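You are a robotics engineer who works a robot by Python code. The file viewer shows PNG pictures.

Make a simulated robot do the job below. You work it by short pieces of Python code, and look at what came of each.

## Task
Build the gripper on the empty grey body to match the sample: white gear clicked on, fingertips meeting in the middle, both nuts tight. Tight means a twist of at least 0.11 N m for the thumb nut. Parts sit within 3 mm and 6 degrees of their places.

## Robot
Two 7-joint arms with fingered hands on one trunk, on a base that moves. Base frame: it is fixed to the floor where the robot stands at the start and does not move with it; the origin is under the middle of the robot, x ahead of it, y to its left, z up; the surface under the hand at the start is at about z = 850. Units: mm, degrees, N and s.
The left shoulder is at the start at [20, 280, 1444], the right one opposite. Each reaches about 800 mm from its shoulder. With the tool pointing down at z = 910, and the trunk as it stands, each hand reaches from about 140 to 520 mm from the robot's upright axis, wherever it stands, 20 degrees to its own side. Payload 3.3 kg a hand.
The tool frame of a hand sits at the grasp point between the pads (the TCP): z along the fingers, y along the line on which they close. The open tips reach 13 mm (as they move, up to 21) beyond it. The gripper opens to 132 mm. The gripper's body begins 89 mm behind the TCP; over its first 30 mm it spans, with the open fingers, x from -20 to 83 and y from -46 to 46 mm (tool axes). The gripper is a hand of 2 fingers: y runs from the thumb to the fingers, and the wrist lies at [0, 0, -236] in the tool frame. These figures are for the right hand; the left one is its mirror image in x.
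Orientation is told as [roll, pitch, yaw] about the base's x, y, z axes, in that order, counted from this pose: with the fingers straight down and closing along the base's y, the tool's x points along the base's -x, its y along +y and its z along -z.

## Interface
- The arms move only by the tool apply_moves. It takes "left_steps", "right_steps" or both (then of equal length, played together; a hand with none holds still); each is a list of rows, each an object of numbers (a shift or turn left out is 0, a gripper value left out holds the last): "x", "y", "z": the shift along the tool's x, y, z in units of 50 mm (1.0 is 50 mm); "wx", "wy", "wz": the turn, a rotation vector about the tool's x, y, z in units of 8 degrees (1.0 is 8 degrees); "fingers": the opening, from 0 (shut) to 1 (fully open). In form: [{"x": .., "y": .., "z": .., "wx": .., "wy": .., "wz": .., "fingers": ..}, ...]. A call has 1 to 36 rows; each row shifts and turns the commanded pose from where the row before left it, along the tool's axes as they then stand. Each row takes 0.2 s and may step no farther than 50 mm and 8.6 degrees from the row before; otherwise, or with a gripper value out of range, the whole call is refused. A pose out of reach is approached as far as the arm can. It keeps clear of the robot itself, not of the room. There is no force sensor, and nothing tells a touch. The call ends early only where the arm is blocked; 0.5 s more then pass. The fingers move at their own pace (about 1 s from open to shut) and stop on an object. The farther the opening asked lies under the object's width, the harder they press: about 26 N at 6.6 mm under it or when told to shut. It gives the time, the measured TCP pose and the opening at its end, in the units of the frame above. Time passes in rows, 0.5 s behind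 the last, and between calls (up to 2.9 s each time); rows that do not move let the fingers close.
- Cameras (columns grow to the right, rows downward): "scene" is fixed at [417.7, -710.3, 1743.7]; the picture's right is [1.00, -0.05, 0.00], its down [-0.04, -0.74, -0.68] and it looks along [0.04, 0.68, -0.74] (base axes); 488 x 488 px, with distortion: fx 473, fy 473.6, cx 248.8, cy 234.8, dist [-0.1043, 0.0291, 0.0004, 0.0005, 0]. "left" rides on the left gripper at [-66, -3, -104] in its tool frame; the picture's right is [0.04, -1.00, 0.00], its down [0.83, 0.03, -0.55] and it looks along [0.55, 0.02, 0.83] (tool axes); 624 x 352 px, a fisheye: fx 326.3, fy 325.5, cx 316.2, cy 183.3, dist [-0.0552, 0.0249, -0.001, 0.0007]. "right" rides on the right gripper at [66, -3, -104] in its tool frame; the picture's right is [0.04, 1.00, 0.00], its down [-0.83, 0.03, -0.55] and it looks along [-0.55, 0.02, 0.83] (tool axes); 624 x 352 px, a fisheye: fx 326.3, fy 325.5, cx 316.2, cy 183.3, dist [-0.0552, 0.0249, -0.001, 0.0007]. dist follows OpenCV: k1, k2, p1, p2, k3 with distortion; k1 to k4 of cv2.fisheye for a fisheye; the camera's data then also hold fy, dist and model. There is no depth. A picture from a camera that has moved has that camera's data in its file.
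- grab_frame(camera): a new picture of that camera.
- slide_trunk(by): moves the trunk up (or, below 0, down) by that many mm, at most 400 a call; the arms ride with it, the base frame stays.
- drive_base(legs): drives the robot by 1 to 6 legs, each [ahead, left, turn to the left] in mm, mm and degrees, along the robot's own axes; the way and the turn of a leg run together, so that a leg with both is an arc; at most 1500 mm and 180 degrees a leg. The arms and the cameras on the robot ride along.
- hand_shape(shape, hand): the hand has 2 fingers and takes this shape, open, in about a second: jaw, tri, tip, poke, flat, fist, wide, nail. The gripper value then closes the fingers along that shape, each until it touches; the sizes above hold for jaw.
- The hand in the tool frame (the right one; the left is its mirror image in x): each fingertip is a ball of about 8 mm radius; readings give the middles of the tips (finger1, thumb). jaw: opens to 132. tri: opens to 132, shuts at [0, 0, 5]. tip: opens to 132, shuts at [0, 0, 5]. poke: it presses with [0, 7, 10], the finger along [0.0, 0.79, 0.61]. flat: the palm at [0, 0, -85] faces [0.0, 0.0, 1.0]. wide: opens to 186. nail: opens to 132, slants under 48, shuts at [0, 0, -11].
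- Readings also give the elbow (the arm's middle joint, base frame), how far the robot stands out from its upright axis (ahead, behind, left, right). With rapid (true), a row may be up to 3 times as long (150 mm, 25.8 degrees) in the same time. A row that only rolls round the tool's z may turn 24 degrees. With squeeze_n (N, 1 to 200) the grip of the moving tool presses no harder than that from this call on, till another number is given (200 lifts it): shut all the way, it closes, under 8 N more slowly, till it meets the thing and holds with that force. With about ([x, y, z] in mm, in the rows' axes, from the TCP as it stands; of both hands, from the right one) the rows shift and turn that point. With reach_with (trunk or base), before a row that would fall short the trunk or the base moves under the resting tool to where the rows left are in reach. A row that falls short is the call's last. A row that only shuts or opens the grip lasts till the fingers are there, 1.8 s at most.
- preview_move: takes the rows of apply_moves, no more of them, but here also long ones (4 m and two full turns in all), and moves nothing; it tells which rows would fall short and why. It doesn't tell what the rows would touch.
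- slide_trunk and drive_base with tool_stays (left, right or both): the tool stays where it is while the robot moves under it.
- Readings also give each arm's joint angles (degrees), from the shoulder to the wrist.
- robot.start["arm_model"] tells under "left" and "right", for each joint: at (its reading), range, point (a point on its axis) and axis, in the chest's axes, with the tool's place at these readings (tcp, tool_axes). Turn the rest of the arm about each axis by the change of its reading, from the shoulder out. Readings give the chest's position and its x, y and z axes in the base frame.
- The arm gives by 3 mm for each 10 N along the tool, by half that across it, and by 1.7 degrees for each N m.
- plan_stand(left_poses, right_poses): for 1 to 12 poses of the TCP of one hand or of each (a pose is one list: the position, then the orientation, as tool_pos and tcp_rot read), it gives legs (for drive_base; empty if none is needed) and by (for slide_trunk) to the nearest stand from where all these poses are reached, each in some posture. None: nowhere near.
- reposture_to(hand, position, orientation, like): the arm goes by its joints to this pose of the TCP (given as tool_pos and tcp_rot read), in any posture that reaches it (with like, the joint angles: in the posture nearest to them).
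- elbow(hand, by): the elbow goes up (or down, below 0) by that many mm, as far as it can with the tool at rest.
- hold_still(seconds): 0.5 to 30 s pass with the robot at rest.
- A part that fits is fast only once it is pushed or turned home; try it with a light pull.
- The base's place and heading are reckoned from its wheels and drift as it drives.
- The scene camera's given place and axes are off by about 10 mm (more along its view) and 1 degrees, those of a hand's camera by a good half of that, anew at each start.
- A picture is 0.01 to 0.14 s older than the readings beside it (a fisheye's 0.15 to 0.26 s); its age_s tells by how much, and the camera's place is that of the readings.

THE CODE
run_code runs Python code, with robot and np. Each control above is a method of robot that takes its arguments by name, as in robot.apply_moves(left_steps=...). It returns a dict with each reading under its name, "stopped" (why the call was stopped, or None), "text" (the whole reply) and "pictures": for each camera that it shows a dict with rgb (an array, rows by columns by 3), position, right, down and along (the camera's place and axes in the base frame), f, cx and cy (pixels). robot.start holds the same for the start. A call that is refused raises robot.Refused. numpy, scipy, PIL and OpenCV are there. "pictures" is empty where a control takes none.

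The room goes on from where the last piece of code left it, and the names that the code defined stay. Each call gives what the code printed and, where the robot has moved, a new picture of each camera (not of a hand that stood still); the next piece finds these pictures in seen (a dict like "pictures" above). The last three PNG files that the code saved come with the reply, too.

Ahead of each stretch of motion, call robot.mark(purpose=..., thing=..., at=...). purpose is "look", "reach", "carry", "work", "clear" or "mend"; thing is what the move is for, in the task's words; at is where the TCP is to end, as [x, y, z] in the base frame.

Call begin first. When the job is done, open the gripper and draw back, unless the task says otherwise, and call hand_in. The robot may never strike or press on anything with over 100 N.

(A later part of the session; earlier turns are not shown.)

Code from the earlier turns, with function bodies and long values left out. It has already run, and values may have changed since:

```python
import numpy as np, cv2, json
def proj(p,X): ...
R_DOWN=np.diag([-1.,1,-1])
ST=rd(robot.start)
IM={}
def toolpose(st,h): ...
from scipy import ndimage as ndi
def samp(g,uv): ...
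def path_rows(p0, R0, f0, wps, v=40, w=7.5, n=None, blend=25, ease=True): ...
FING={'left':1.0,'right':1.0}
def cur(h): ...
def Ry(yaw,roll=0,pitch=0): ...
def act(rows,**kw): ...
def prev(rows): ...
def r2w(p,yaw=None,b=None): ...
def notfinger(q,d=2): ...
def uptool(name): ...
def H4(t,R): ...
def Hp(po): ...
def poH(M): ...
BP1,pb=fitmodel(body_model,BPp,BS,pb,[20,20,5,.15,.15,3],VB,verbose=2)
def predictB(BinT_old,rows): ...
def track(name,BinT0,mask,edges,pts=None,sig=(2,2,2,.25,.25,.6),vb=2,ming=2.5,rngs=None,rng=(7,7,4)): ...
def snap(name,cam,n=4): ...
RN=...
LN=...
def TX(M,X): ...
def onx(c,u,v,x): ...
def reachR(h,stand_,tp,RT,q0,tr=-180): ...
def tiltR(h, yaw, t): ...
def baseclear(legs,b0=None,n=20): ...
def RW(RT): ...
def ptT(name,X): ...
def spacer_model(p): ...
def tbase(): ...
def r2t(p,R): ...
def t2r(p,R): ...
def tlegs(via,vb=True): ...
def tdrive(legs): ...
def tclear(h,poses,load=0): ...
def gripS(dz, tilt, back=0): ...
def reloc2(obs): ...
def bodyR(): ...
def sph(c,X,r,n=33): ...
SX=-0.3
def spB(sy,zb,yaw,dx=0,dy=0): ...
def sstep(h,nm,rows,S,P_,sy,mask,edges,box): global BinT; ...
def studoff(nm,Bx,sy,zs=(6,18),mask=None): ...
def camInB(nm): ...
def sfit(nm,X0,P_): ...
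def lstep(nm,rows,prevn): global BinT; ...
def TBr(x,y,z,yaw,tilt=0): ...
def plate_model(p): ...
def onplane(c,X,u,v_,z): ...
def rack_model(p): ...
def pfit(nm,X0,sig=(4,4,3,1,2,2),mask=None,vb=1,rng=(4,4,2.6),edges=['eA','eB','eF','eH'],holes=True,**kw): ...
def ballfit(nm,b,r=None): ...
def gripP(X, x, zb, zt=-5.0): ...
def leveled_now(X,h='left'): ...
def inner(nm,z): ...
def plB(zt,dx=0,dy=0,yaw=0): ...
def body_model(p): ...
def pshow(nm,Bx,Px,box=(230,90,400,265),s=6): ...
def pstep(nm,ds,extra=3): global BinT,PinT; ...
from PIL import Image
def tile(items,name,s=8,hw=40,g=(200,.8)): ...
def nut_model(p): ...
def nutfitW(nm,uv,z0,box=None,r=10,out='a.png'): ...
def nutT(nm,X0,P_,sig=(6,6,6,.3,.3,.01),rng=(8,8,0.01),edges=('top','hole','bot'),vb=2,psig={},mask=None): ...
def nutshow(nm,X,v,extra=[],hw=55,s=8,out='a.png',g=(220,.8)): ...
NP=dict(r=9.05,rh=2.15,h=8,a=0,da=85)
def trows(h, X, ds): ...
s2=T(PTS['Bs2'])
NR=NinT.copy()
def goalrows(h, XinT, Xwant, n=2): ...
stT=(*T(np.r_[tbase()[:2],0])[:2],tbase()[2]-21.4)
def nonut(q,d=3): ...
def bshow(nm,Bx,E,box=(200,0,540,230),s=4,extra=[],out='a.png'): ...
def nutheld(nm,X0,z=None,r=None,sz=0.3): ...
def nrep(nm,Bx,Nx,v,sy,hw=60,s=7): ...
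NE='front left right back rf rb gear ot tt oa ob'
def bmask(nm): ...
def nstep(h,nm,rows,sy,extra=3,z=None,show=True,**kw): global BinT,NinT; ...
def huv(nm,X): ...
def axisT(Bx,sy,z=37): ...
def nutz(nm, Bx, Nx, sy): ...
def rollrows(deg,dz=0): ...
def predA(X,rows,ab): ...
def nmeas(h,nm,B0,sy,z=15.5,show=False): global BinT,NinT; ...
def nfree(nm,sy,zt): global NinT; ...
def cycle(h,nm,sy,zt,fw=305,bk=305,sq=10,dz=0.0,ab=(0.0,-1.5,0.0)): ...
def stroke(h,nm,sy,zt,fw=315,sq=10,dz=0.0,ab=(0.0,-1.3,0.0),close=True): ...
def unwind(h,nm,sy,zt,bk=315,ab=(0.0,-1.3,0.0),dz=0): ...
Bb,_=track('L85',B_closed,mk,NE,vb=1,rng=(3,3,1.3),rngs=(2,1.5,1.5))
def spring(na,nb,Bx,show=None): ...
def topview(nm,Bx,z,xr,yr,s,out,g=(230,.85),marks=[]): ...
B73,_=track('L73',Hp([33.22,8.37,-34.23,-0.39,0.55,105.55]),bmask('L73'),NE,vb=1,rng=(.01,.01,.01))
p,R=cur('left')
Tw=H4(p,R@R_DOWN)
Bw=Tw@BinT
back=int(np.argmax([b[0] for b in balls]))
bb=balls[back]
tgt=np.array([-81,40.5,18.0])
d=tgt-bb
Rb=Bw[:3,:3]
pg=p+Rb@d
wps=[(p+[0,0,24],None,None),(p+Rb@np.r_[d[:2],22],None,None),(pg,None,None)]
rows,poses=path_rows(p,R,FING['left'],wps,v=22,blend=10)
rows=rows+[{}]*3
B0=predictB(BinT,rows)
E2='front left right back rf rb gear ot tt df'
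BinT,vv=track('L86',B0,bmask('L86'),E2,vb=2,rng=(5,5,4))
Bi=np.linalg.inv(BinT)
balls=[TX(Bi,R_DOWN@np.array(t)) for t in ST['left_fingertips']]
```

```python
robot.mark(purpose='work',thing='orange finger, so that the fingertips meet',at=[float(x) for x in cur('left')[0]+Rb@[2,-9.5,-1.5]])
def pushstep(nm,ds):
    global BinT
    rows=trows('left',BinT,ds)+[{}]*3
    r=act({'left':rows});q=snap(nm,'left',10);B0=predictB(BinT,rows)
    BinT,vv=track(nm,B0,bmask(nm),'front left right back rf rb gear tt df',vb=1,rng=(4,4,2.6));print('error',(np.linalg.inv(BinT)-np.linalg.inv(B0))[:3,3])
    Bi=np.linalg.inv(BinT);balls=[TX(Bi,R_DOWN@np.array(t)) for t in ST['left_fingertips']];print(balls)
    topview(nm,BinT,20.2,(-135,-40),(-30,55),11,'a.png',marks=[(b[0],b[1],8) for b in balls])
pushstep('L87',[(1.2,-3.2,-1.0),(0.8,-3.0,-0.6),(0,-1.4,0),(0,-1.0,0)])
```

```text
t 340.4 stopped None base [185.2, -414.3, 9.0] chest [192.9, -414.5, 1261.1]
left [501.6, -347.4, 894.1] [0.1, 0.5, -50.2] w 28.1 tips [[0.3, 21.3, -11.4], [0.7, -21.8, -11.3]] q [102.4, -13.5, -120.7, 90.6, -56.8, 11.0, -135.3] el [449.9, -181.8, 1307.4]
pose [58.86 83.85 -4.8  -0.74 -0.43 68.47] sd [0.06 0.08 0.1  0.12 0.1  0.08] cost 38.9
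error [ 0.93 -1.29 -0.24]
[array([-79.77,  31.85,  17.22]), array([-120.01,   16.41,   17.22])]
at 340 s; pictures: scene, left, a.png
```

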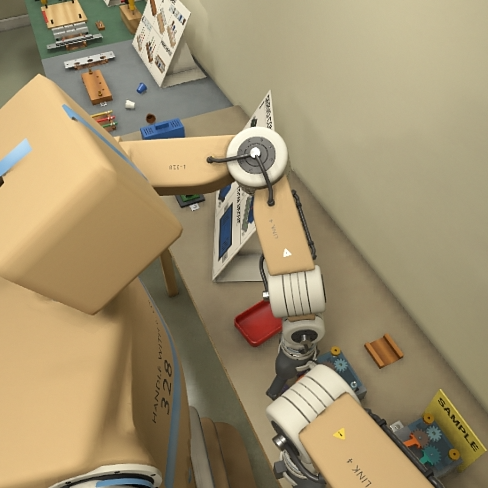

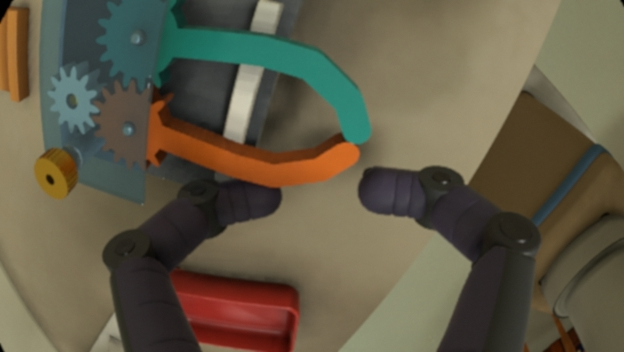

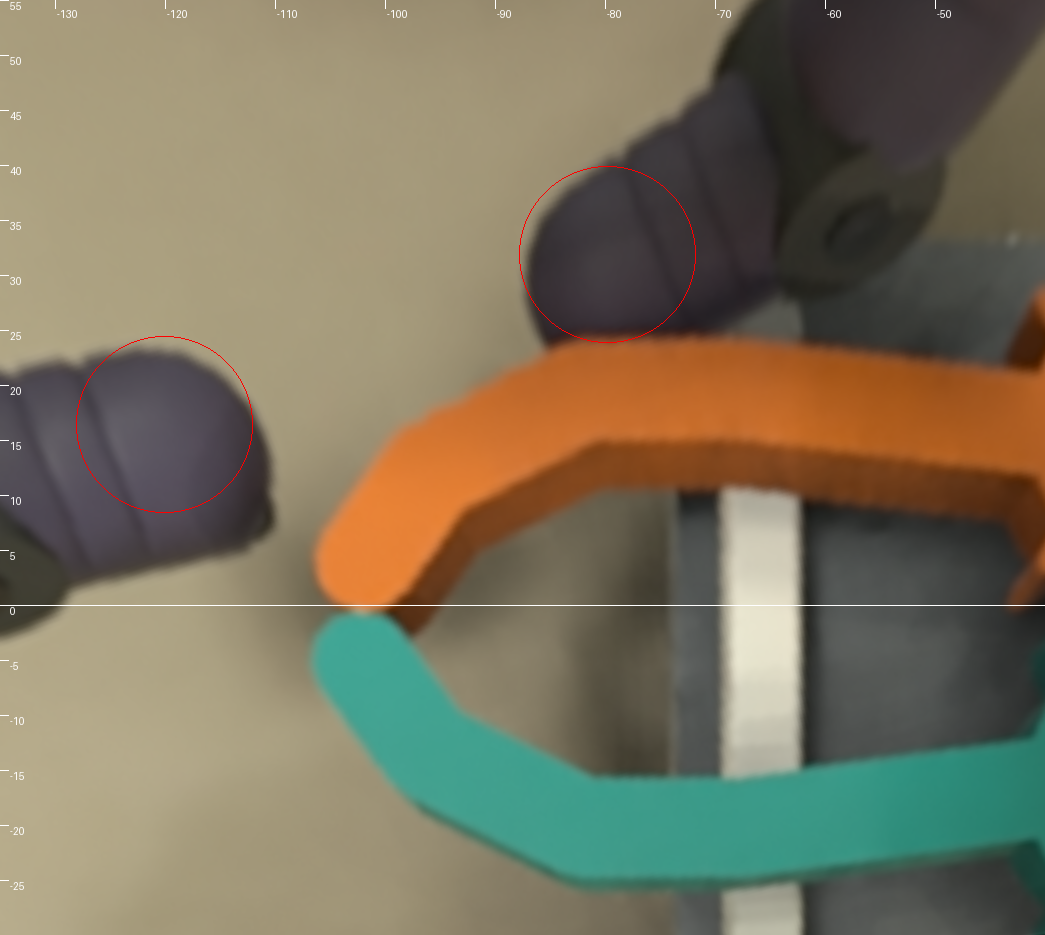

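```python
p,R=cur('left');pc=r2w([275,225,990])
wps=[(p+Rb@[-1,12,2],None,None),(p+Rb@[-8,28,45],None,None),(pc,None,None)]
rows,poses=path_rows(p,R,FING['left'],wps,v=24,blend=5)
rows=trows('left',BinT,[(0,4,0),(-1,8,3)])
p1=p+Rb@[-1,12,3]
rows2,poses=path_rows(p1,R,0,[(p1+Rb@[-8,20,45],None,None),(pc,None,None)],v=35,blend=15)
print(tclear('left',poses));prev({'left':rows+rows2})
robot.mark(purpose='clear',thing='orange finger',at=[float(x) for x in pc])
r=act({'left':rows+rows2})
# the body in the frame of the readings, from the left camera's last good fit
pl,Rl=toolpose(IM['L85']['st'],'left');Bw=H4(pl,Rl@R_DOWN)@Bb;print(poH(Bw),poH(bodyR()))
```

```text
{'poster': 33}
every row is in reach
left fingertips at the last pose, as now bent (base frame): [[436.0, -135.0, 1000.0], [403.0, -163.0, 1000.0]]
t 343.4 stopped None base [185.2, -414.3, 9.0] chest [192.7, -412.6, 1262.4]
left [419.4, -145.0, 989.6] [0.0, 0.5, -50.3] w 28.3 tips [[-0.2, 21.9, -9.9], [0.7, -21.8, -11.3]] q [120.8, 30.3, -119.9, 137.3, -62.5, 8.0, -137.4] el [374.3, 28.0, 1383.2]
[ 602.76 -338.3   890.31    0.01    0.     18.27] [ 600.78 -335.48  889.      0.      0.     18.68]
at 343 s; pictures: scene, left
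```

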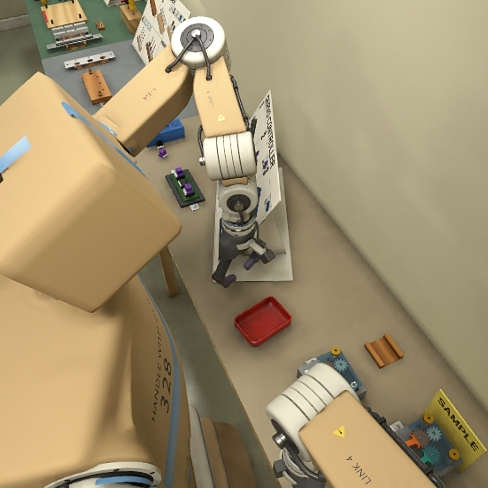

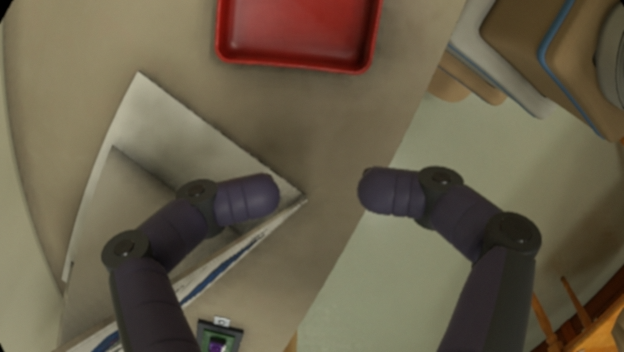

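```python
p,R=cur('right')
S2=TX(Bw,[SX,-BP1['sy'],0]);pg=np.r_[S2[:2],934.5];Rg=t2r(pg,RW(Ry(226)))[1]
print(reachR('right',stT,[s2[0],s2[1],930],Ry(226),[99,-12,-123,65,-61,22,-150]))
pm=pg+[0,0,34]+0.2*np.r_[(p-pg)[:2],0]
rows,poses=path_rows(p,R,0,[(pm,Rg,None),(pg,Rg,None)],v=34,w=7.5)
print(len(rows),tclear('right',poses));ok=prev({'right':rows})
if ok:
    robot.mark(purpose='carry',thing='thumb nut onto the right stud',at=[float(x) for x in pg-[0,0,18]])
    r=act({'right':rows+[{}]*3})
    q=snap('R64','right',10)
    p,R=cur('right');B0=np.linalg.inv(H4(p,R@R_DOWN))@Bw;print(poH(B0))
    bshow('R64',B0,NE,box=(0,0,624,352),s=2.3)
```

```text
(array([ 101.,  -19., -127.,   56.,  -60.,   31., -157.]), 0.0, array([ 288., -670., 1298.]))
11 {'sign': 55}
every row is in reach
right fingertips at the last pose, as now bent (base frame): [[623.0, -377.0, 947.0], [603.0, -367.0, 948.0]]
t 346.9 stopped None base [185.2, -414.2, 9.0] chest [193.3, -410.3, 1262.6]
right [615.6, -371.1, 934.9] [0.2, 0.0, -114.8] w 6.1 tips [[-0.9, 9.1, -12.3], [-0.9, -13.4, -12.3]] q [104.1, -15.5, -126.4, 62.5, -58.8, 28.8, -153.8] el [503.4, -544.1, 1310.4]
[-24.4  -25.57 -44.5    0.15   0.15 133.07]
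at 347 s; pictures: scene, right, a.png
```

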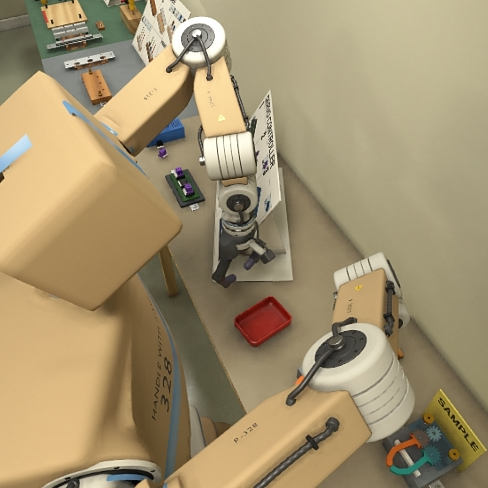

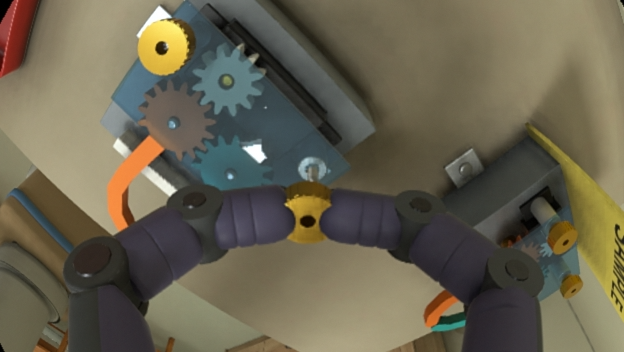

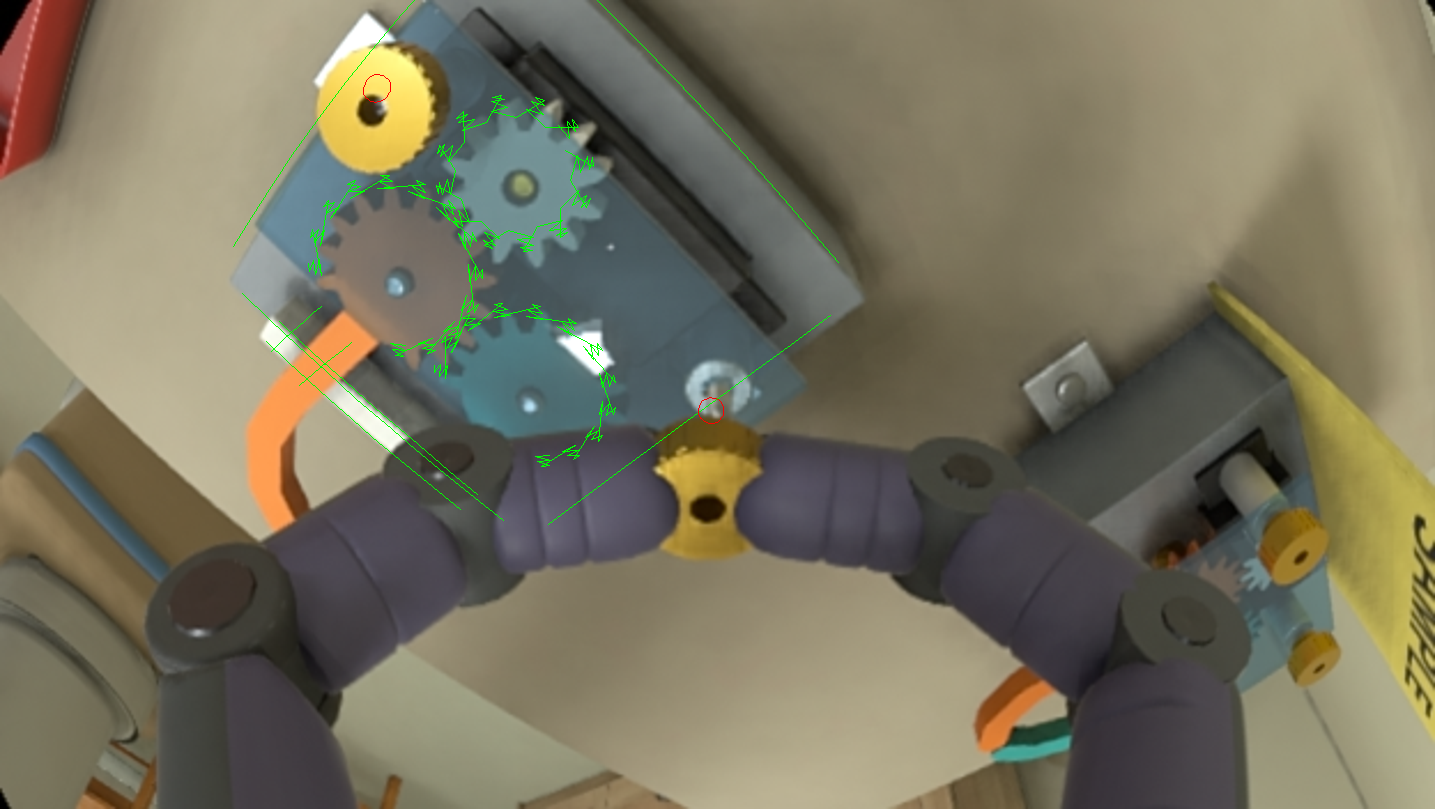

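```python
BP1['oyaw']=0.4;BP1['tyaw']=0.3
NE='front left right back rf rb gear ot tt oa ob'
BinT,vv=track('R64',B0,bmask('R64'),NE,pts={'g':(226.3,80.8),'p1':(173,123.3),'p2':(230,175),'cbr':(375,129.5),'cfl':(100,121.5)},vb=2,sig=(6,6,4,.25,.25,2))
bshow('R64',BinT,NE,box=(80,0,400,250),s=4.2,out='b.png')
def nutheldR(nm,X0,z):
    X0=X0.copy();c=uptool(nm);d=X0[:3,3]-c['position'];X0[:3,3]=c['position']+d*(z-c['position'][2])/d[2]
    return nutT(nm,X0,dict(NP,r=9.05,rh=2.27),sig=(2,2,.3,3,5,.01),rng=(2,2,.01),edges=('top','hole','bot'),psig=dict(r=.15,rh=.2),vb=2)
NinT,v=nutheldR('R64',NR,14.4);M=nrep('R64',BinT,NinT,v,-1,hw=75,s=7)
```

```text
R64 [-0. -0.  0.  0.  0. -0.] {'.g': [-0.5, 0.5], '.p1': [-0.9, 0.6], '.p2': [-0.2, 0.5], '.cbr': [0.8, 0.2], '.cfl': [-0.7, 0.7], 'front': (3, -0.49), 'left': (1, 0.45), 'right': (2, 0.43), 'back': (8, 0.17), 'rf': (3, 0.12), 'rb': (3, 0.92), 'gear': (11, -0.26), 'ot': (13, -0.2), 'tt': (0, None), 'oa': (8, -0.13), 'ob': (8, 0.11)}
pose [-21.65 -24.68 -46.13  -0.09   0.44 133.61] sd [0.07 0.07 0.16 0.15 0.12 0.07] cost 22.7
{'r': (9.01, 0.07), 'rh': (2.29, 0.04)}
R64 [-0. -0.  0.  0. -0. -0.] {'top': (14, -0.06), 'hole': (14, -0.0), 'bot': (6, -0.21)}
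pose [ 0.04 -1.59 14.34 -2.96 -0.41  0.  ] sd [0.24 0.05 0.28 0.85 0.6  0.01] cost 6.9
nut top - stud [ 1.6   3.75 60.43]  bottom - stud [ 1.18  4.13 48.45] axis [ 2.   -1.83 57.24] TCP [ 2.89  2.7  46.1 ]
at 347 s; pictures: b.png, a.png
```

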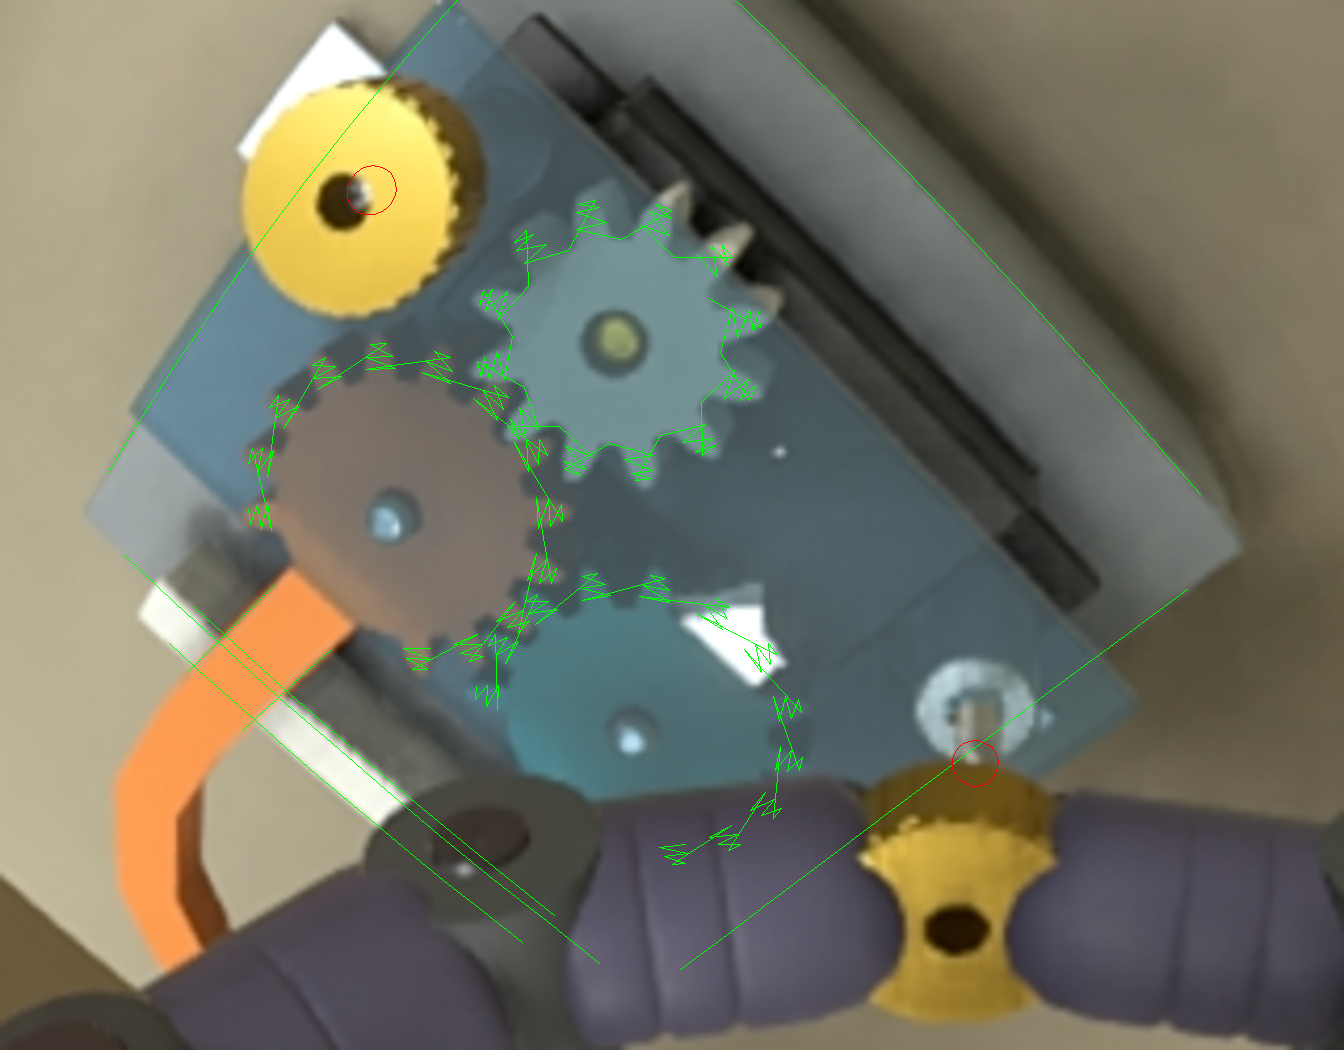

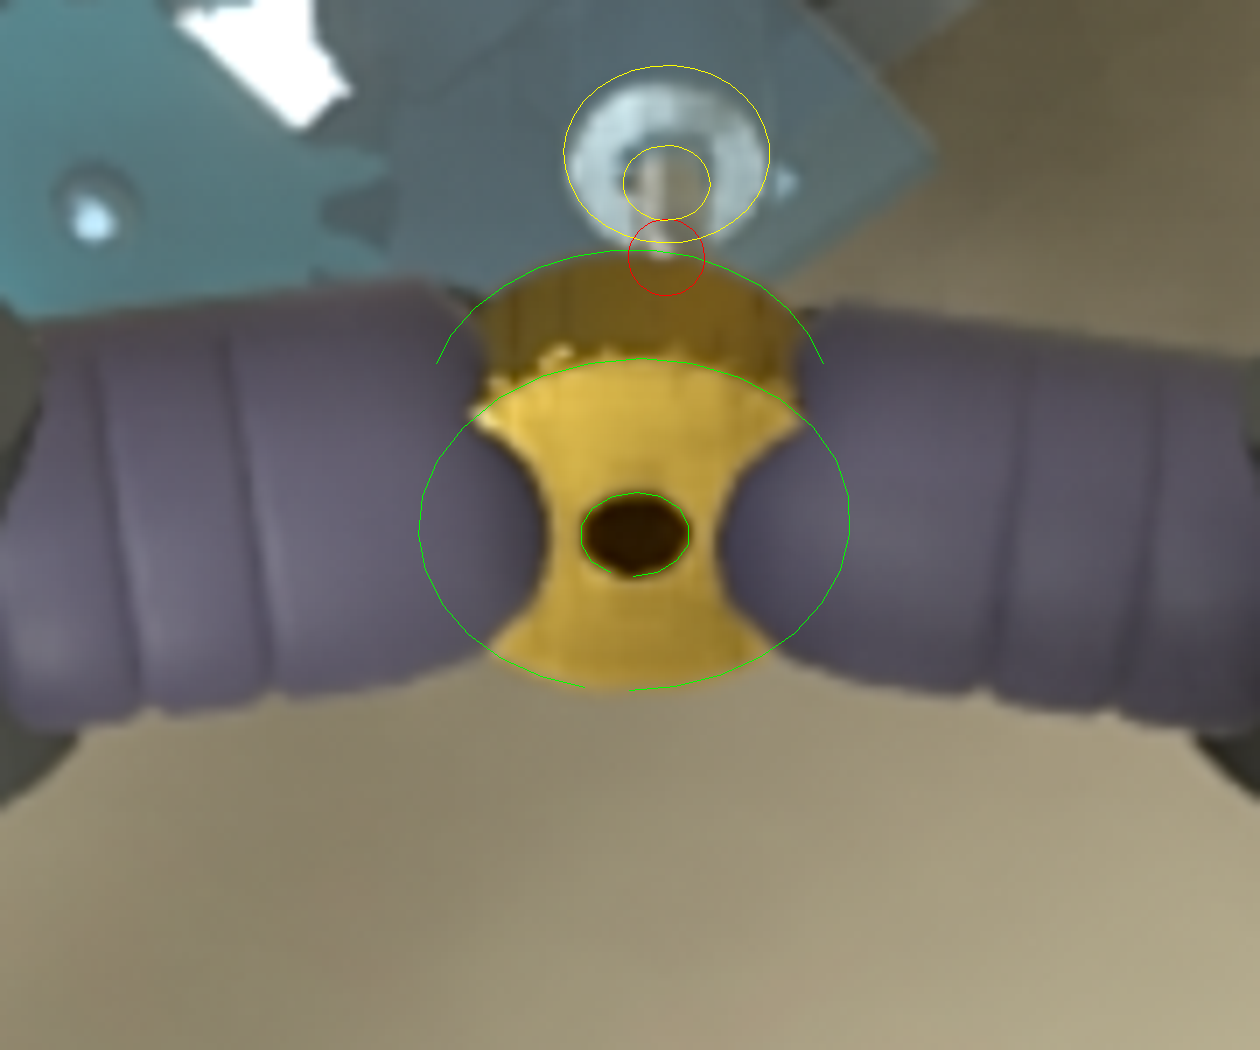

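```python
def bmask(nm):
    q=IM[nm];b=nonut(q);c=LN if q['cam']=='left' else RN
    w=ndi.binary_dilation(q['rgb'].min(2)>235,iterations=3).astype(float)
    if q['cam']=='left': a=notfinger(q,3);return lambda e:a(e)&b(e)&c(e)
    return lambda e:b(e)&c(e)&(samp(w,e)<0.3)
yy,xx=np.mgrid[:352,:624];E_=np.c_[xx.ravel(),yy.ravel()].astype(float)
m=bmask('R64')(E_).reshape(352,624);Image.fromarray((np.clip(IM['R64']['rgb'],0,255)*(0.4+0.6*m[...,None])).astype(np.uint8)).resize((1248,704)).save('c.png')
BinT,vv=track('R64',BinT,bmask('R64'),NE,vb=2,rng=(1,1,1.3))
M=nrep('R64',BinT,NinT,v,-1,hw=75,s=7)
```

```text
R64 [-0.  0.  0.  0.  0.  0.] {'front': (2, -0.38), 'left': (4, -0.28), 'right': (2, 0.14), 'back': (8, 0.39), 'rf': (3, -0.08), 'rb': (3, 0.71), 'gear': (81, -0.21), 'ot': (75, -0.09), 'tt': (37, -0.11), 'oa': (8, -0.2), 'ob': (8, 0.01)}
pose [-21.74 -24.62 -45.82  -0.12   0.4  133.61] sd [0.06 0.05 0.12 0.12 0.1  0.05] cost 54.9
nut top - stud [ 1.54  3.69 60.1 ]  bottom - stud [ 1.11  4.08 48.11] axis [ 2.03 -1.87 57.23] TCP [ 2.81  2.65 45.77]
at 347 s; pictures: c.png, a.png
```

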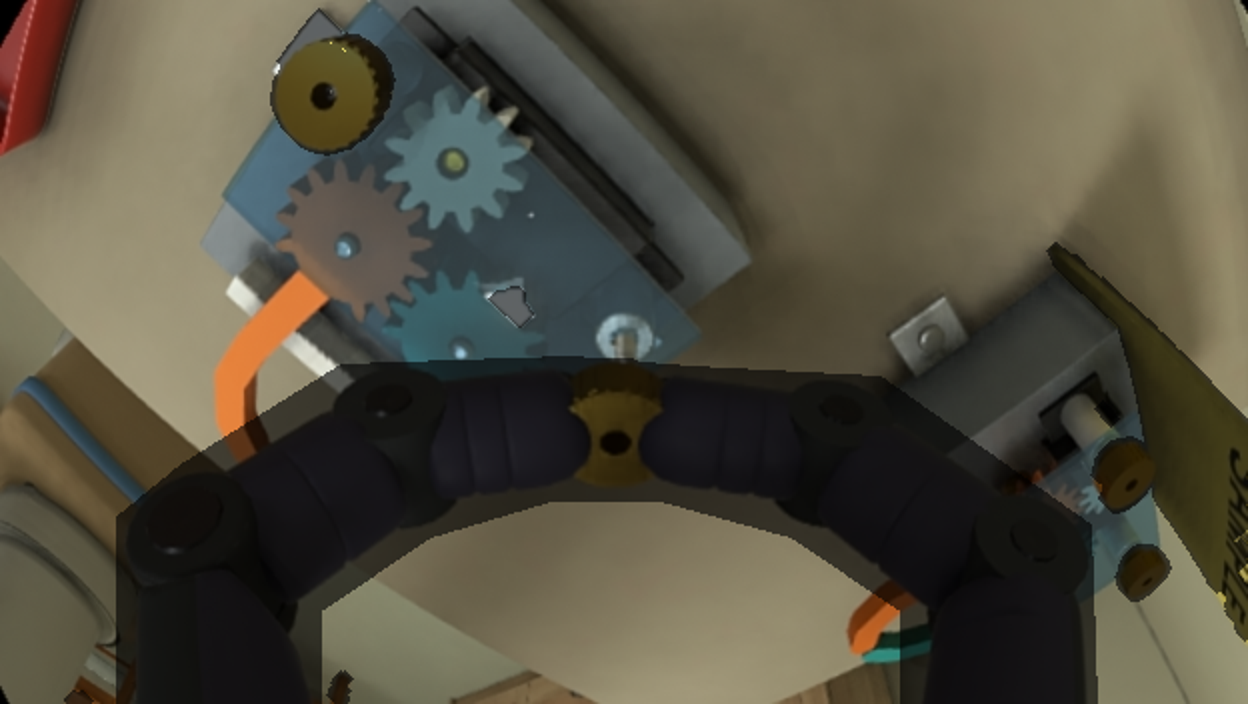

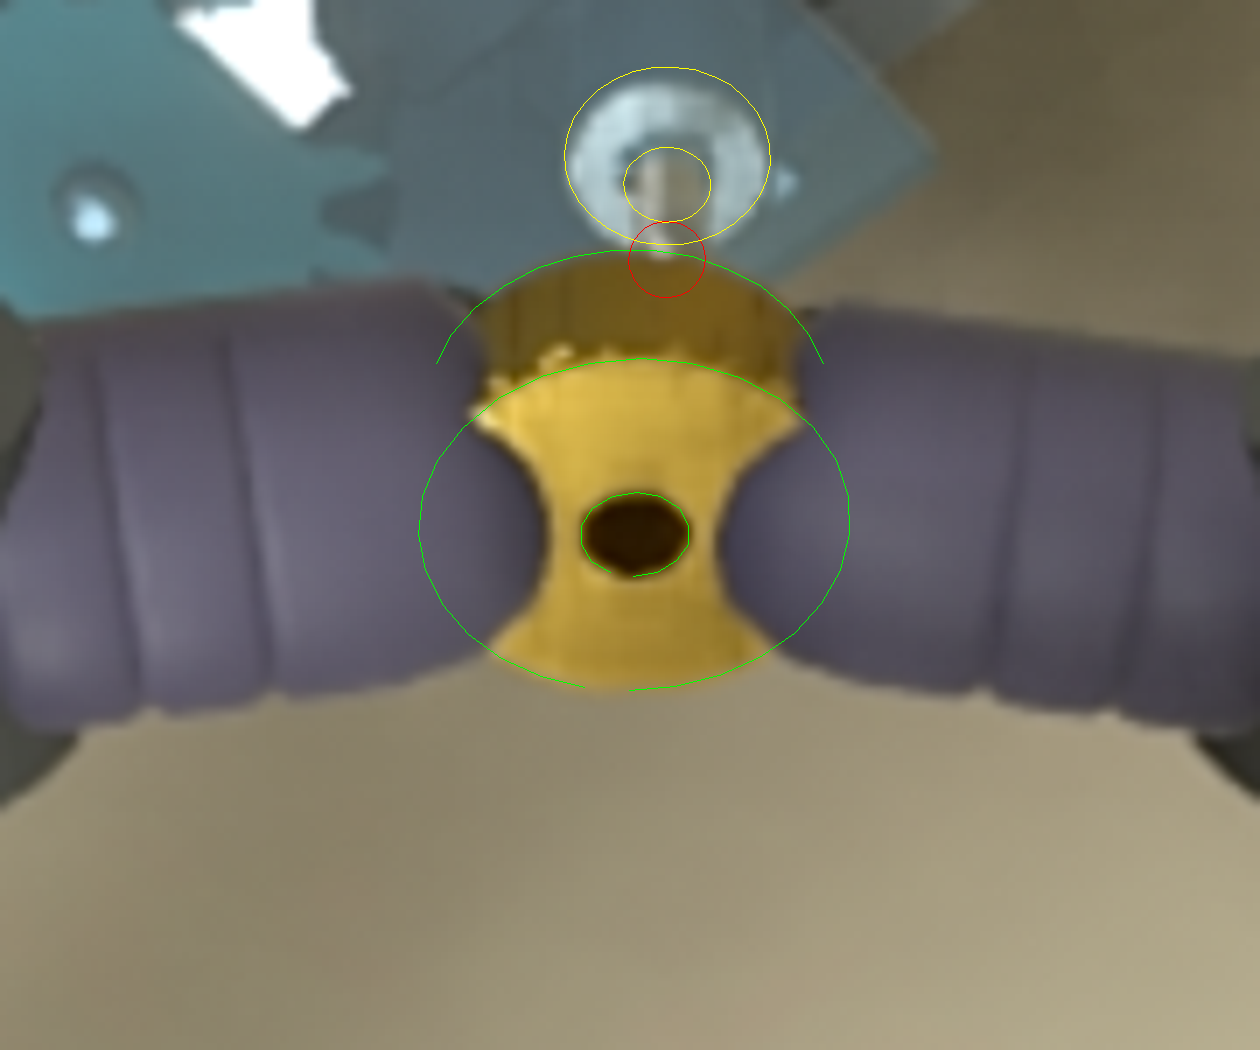

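```python
def nutheld(nm,X0,z=None,r=None,sz=0.3):
    X0=X0.copy();c=uptool(nm);R_=IM[nm]['cam']=='right'
    if z is not None:
        d=X0[:3,3]-c['position'];X0[:3,3]=c['position']+d*(z-c['position'][2])/d[2]
    return nutT(nm,X0,dict(NP,r=9.05 if R_ else 9.0,rh=2.27 if R_ else 2.15),sig=(2,2,sz,3,5,.01),rng=(2,2,.01),edges=('top','hole','bot'),psig=dict(r=.15,rh=.2),vb=1)
M=nstep('right','R65',trows('right',BinT,[(-0.7,-2.4,-2),(-0.6,-1.9,-4),(0,0,-3.5)]),-1,z=14.4,squeeze_n=10);print(huv('R65',NinT))
```

```text
t 348.2 stopped None base [185.2, -414.3, 9.0] chest [193.3, -410.3, 1262.6]
right [615.9, -379.4, 925.1] [0.2, 0.0, -114.9] w 6.1 tips [[-0.9, 9.1, -12.3], [-0.9, -13.4, -12.3]] q [103.2, -14.1, -126.5, 64.1, -58.1, 27.1, -153.6] el [508.5, -551.3, 1304.3]
pose [-30.43 -28.51 -36.06  -0.2    0.28 133.72] sd [0.05 0.05 0.1  0.1  0.09 0.05] cost 68.5
error [-1.81 -4.7  -0.36]
{'r': (8.99, 0.06), 'rh': (2.28, 0.04)}
pose [ 0.07 -1.56 14.33 -2.24 -1.18  0.  ] sd [0.24 0.05 0.28 0.8  0.53 0.01] cost 5.4
nut top - stud [-1.55 -5.38 50.24]  bottom - stud [-2.   -5.19 38.25] axis [ 2.15 -0.89 57.25] TCP [-0.3  -6.36 35.91]
[307.26 220.95]
at 348 s; pictures: scene, right, a.png
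```

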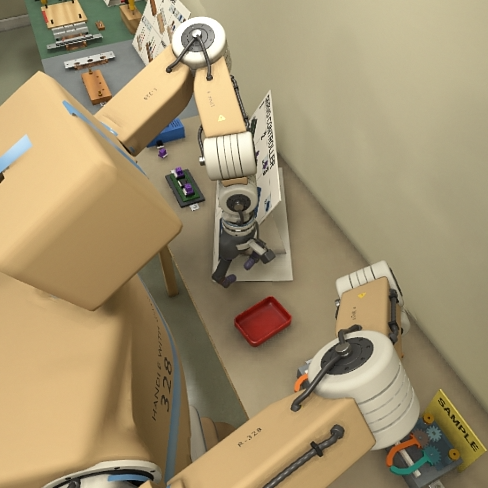

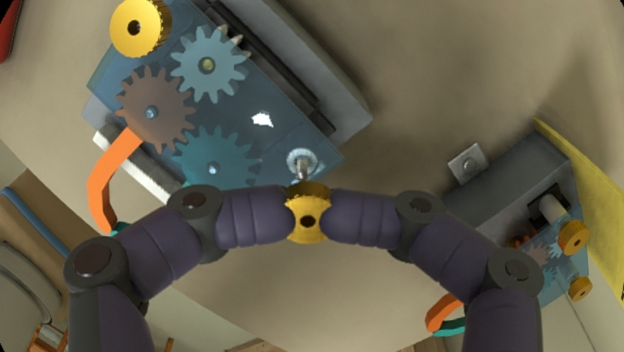

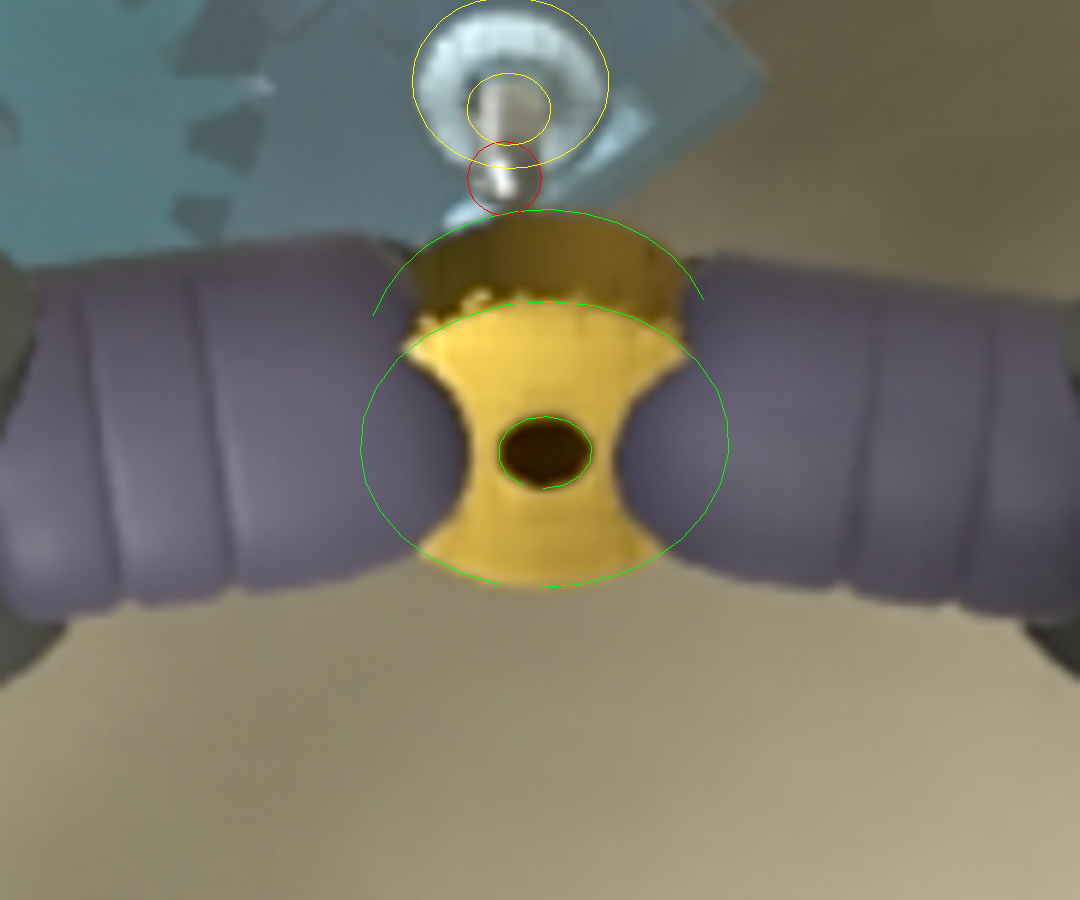

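```python
M=nstep('right','R66',trows('right',BinT,[(0.8,2.0,0),(0.8,2.0,-0.3),(0.2,0.5,-0.3)]),-1,z=14.4);print(huv('R66',NinT))
```

```text
t 349.5 stopped None base [185.2, -414.3, 9.0] chest [193.3, -410.2, 1262.6]
right [614.5, -373.0, 926.3] [0.2, 0.0, -114.9] w 6.1 tips [[-0.9, 9.1, -12.3], [-0.9, -13.4, -12.3]] q [102.9, -15.2, -126.9, 62.6, -58.1, 27.8, -153.7] el [508.2, -547.3, 1309.6]
pose [-26.02 -25.84 -35.72  -0.18   0.36 133.68] sd [0.05 0.05 0.1  0.1  0.09 0.05] cost 69.0
error [-0.71  0.55  0.3 ]
{'r': (8.95, 0.06), 'rh': (2.3, 0.04)}
pose [ 0.06 -1.5  14.33 -2.   -1.39  0.  ] sd [0.24 0.05 0.28 0.84 0.54 0.01] cost 4.2
nut top - stud [-0.42 -0.36 49.93]  bottom - stud [-0.85 -0.24 37.94] axis [ 2.05 -0.57 57.26] TCP [ 0.79 -1.3  35.61]
[307.46 220.88]
at 350 s; pictures: scene, right, a.png
```

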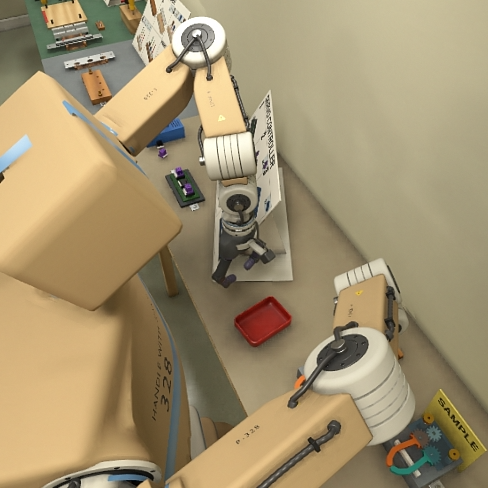

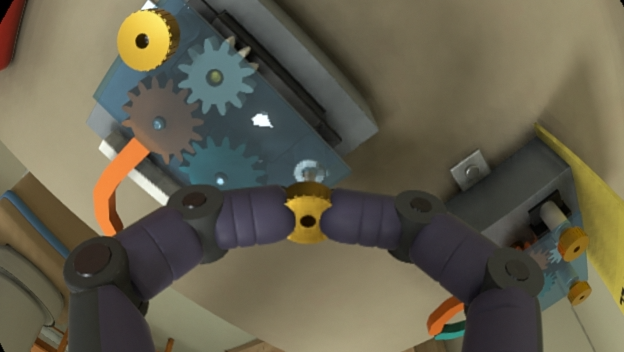

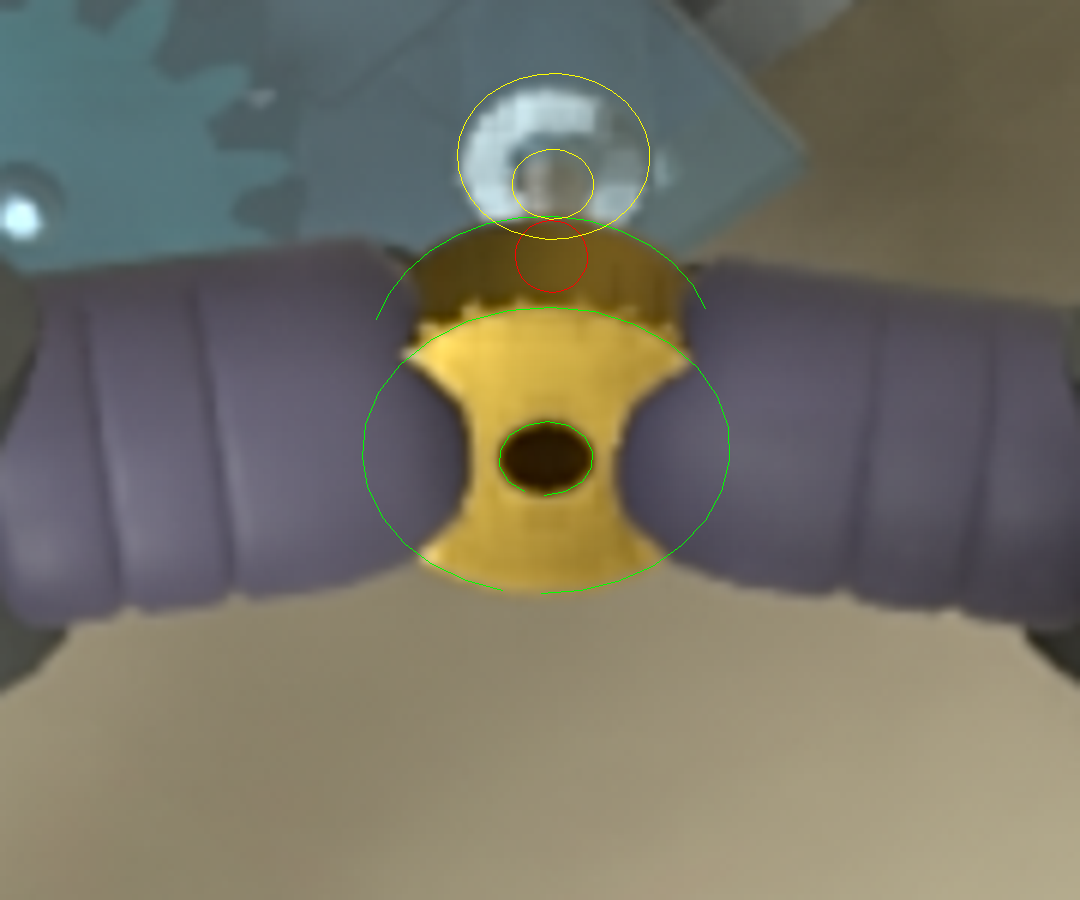

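```python
M=nstep('right','R67',trows('right',BinT,[(0.7,0.1,-1.0),(0,0,-1.5),(0,0,-1.4)]),-1,z=14.4);print(huv('R67',NinT))
```

```text
t 350.8 stopped None base [185.2, -414.3, 9.0] chest [193.3, -410.2, 1262.6]
right [616.3, -371.9, 920.7] [0.2, 0.0, -114.9] w 6.1 tips [[-0.9, 9.1, -12.3], [-0.9, -13.4, -12.3]] q [102.2, -15.6, -127.4, 61.8, -57.7, 27.8, -153.9] el [506.9, -542.8, 1300.4]
pose [-25.09 -26.18 -31.19  -0.12   0.41 133.68] sd [0.05 0.05 0.1  0.1  0.08 0.05] cost 63.5
error [ 0.19  0.38 -0.58]
{'r': (8.96, 0.06), 'rh': (2.3, 0.04)}
pose [ 0.06 -1.5  14.34 -1.99 -1.28  0.  ] sd [0.24 0.05 0.28 0.84 0.53 0.01] cost 4.4
nut top - stud [ 0.46  0.15 45.46]  bottom - stud [ 0.06  0.27 33.47] axis [ 1.92 -0.56 57.27] TCP [ 1.69 -0.82 31.12]
[307.41 220.88]
at 351 s; pictures: scene, right, a.png
```

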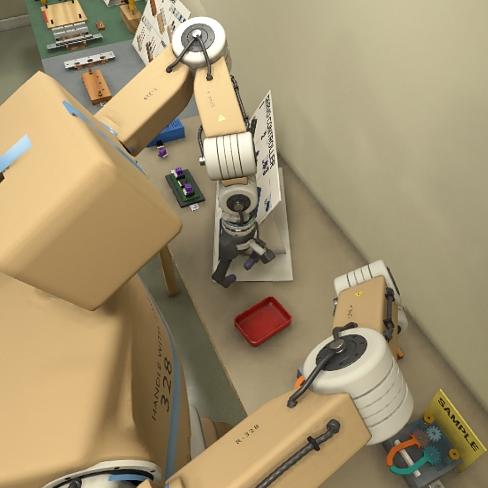

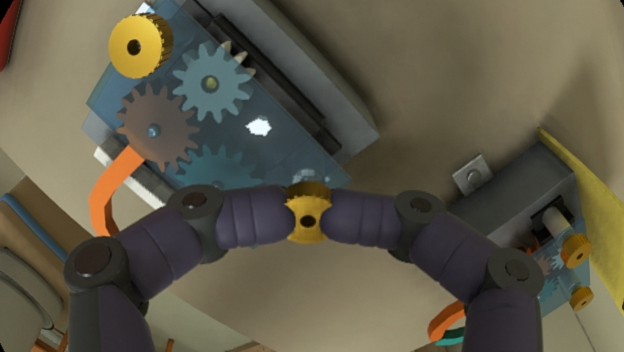

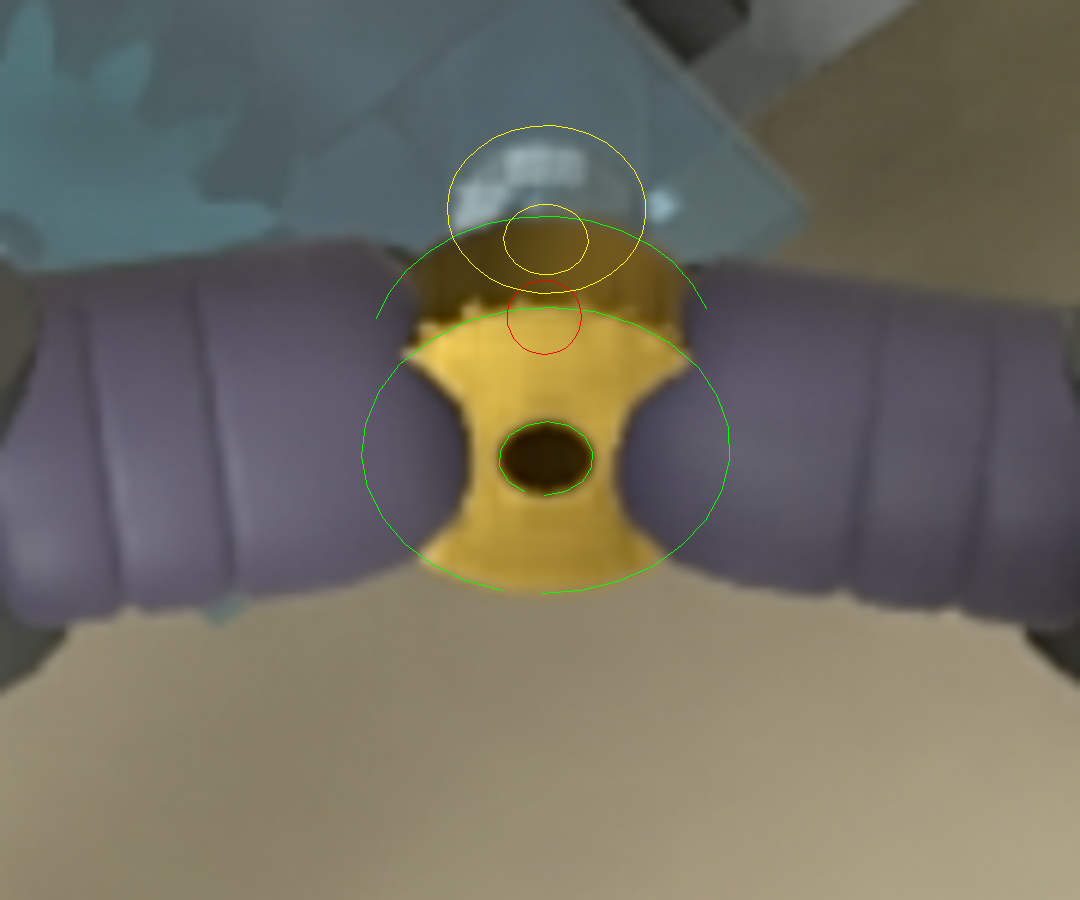

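```python
M=nstep('right','R68',trows('right',BinT,[(-0.2,-0.25,-0.8),(0,0,-1.1),(0,0,-1.1),(0,0,-1.1),(0,0,-1.0),(0,0,-0.7)]),-1,z=14.4);print(huv('R68',NinT),nutz('R68',BinT,NinT,-1),axisT(BinT,-1))
```

```text
t 352.7 stopped None base [185.2, -414.3, 9.0] chest [193.2, -410.6, 1262.6]
right [615.6, -372.2, 915.8] [0.2, 0.0, -114.9] w 5.9 tips [[0.1, 8.4, -11.1], [-0.9, -13.4, -12.3]] q [101.6, -15.8, -127.8, 61.4, -57.4, 27.5, -153.9] el [505.3, -543.0, 1297.6]
pose [-25.52 -26.11 -26.52  -0.02   0.42 133.71] sd [0.05 0.06 0.1  0.1  0.09 0.05] cost 65.7
error [-0.14  0.04  1.19]
{'r': (9.02, 0.07), 'rh': (2.28, 0.04)}
pose [ 0.28 -1.41 14.34 -0.27  0.18  0.  ] sd [0.24 0.05 0.28 0.94 0.54 0.01] cost 7.0
nut top - stud [ 0.03 -0.26 40.85]  bottom - stud [ 0.1  -0.19 28.85] axis [-0.35 -0.34 57.3 ] TCP [ 1.35 -1.02 26.52]
[307.63 221.51] [ 0.25 -0.23 41.23] [  0.01  -1.77 -10.49]
at 353 s; pictures: scene, right, a.png
```

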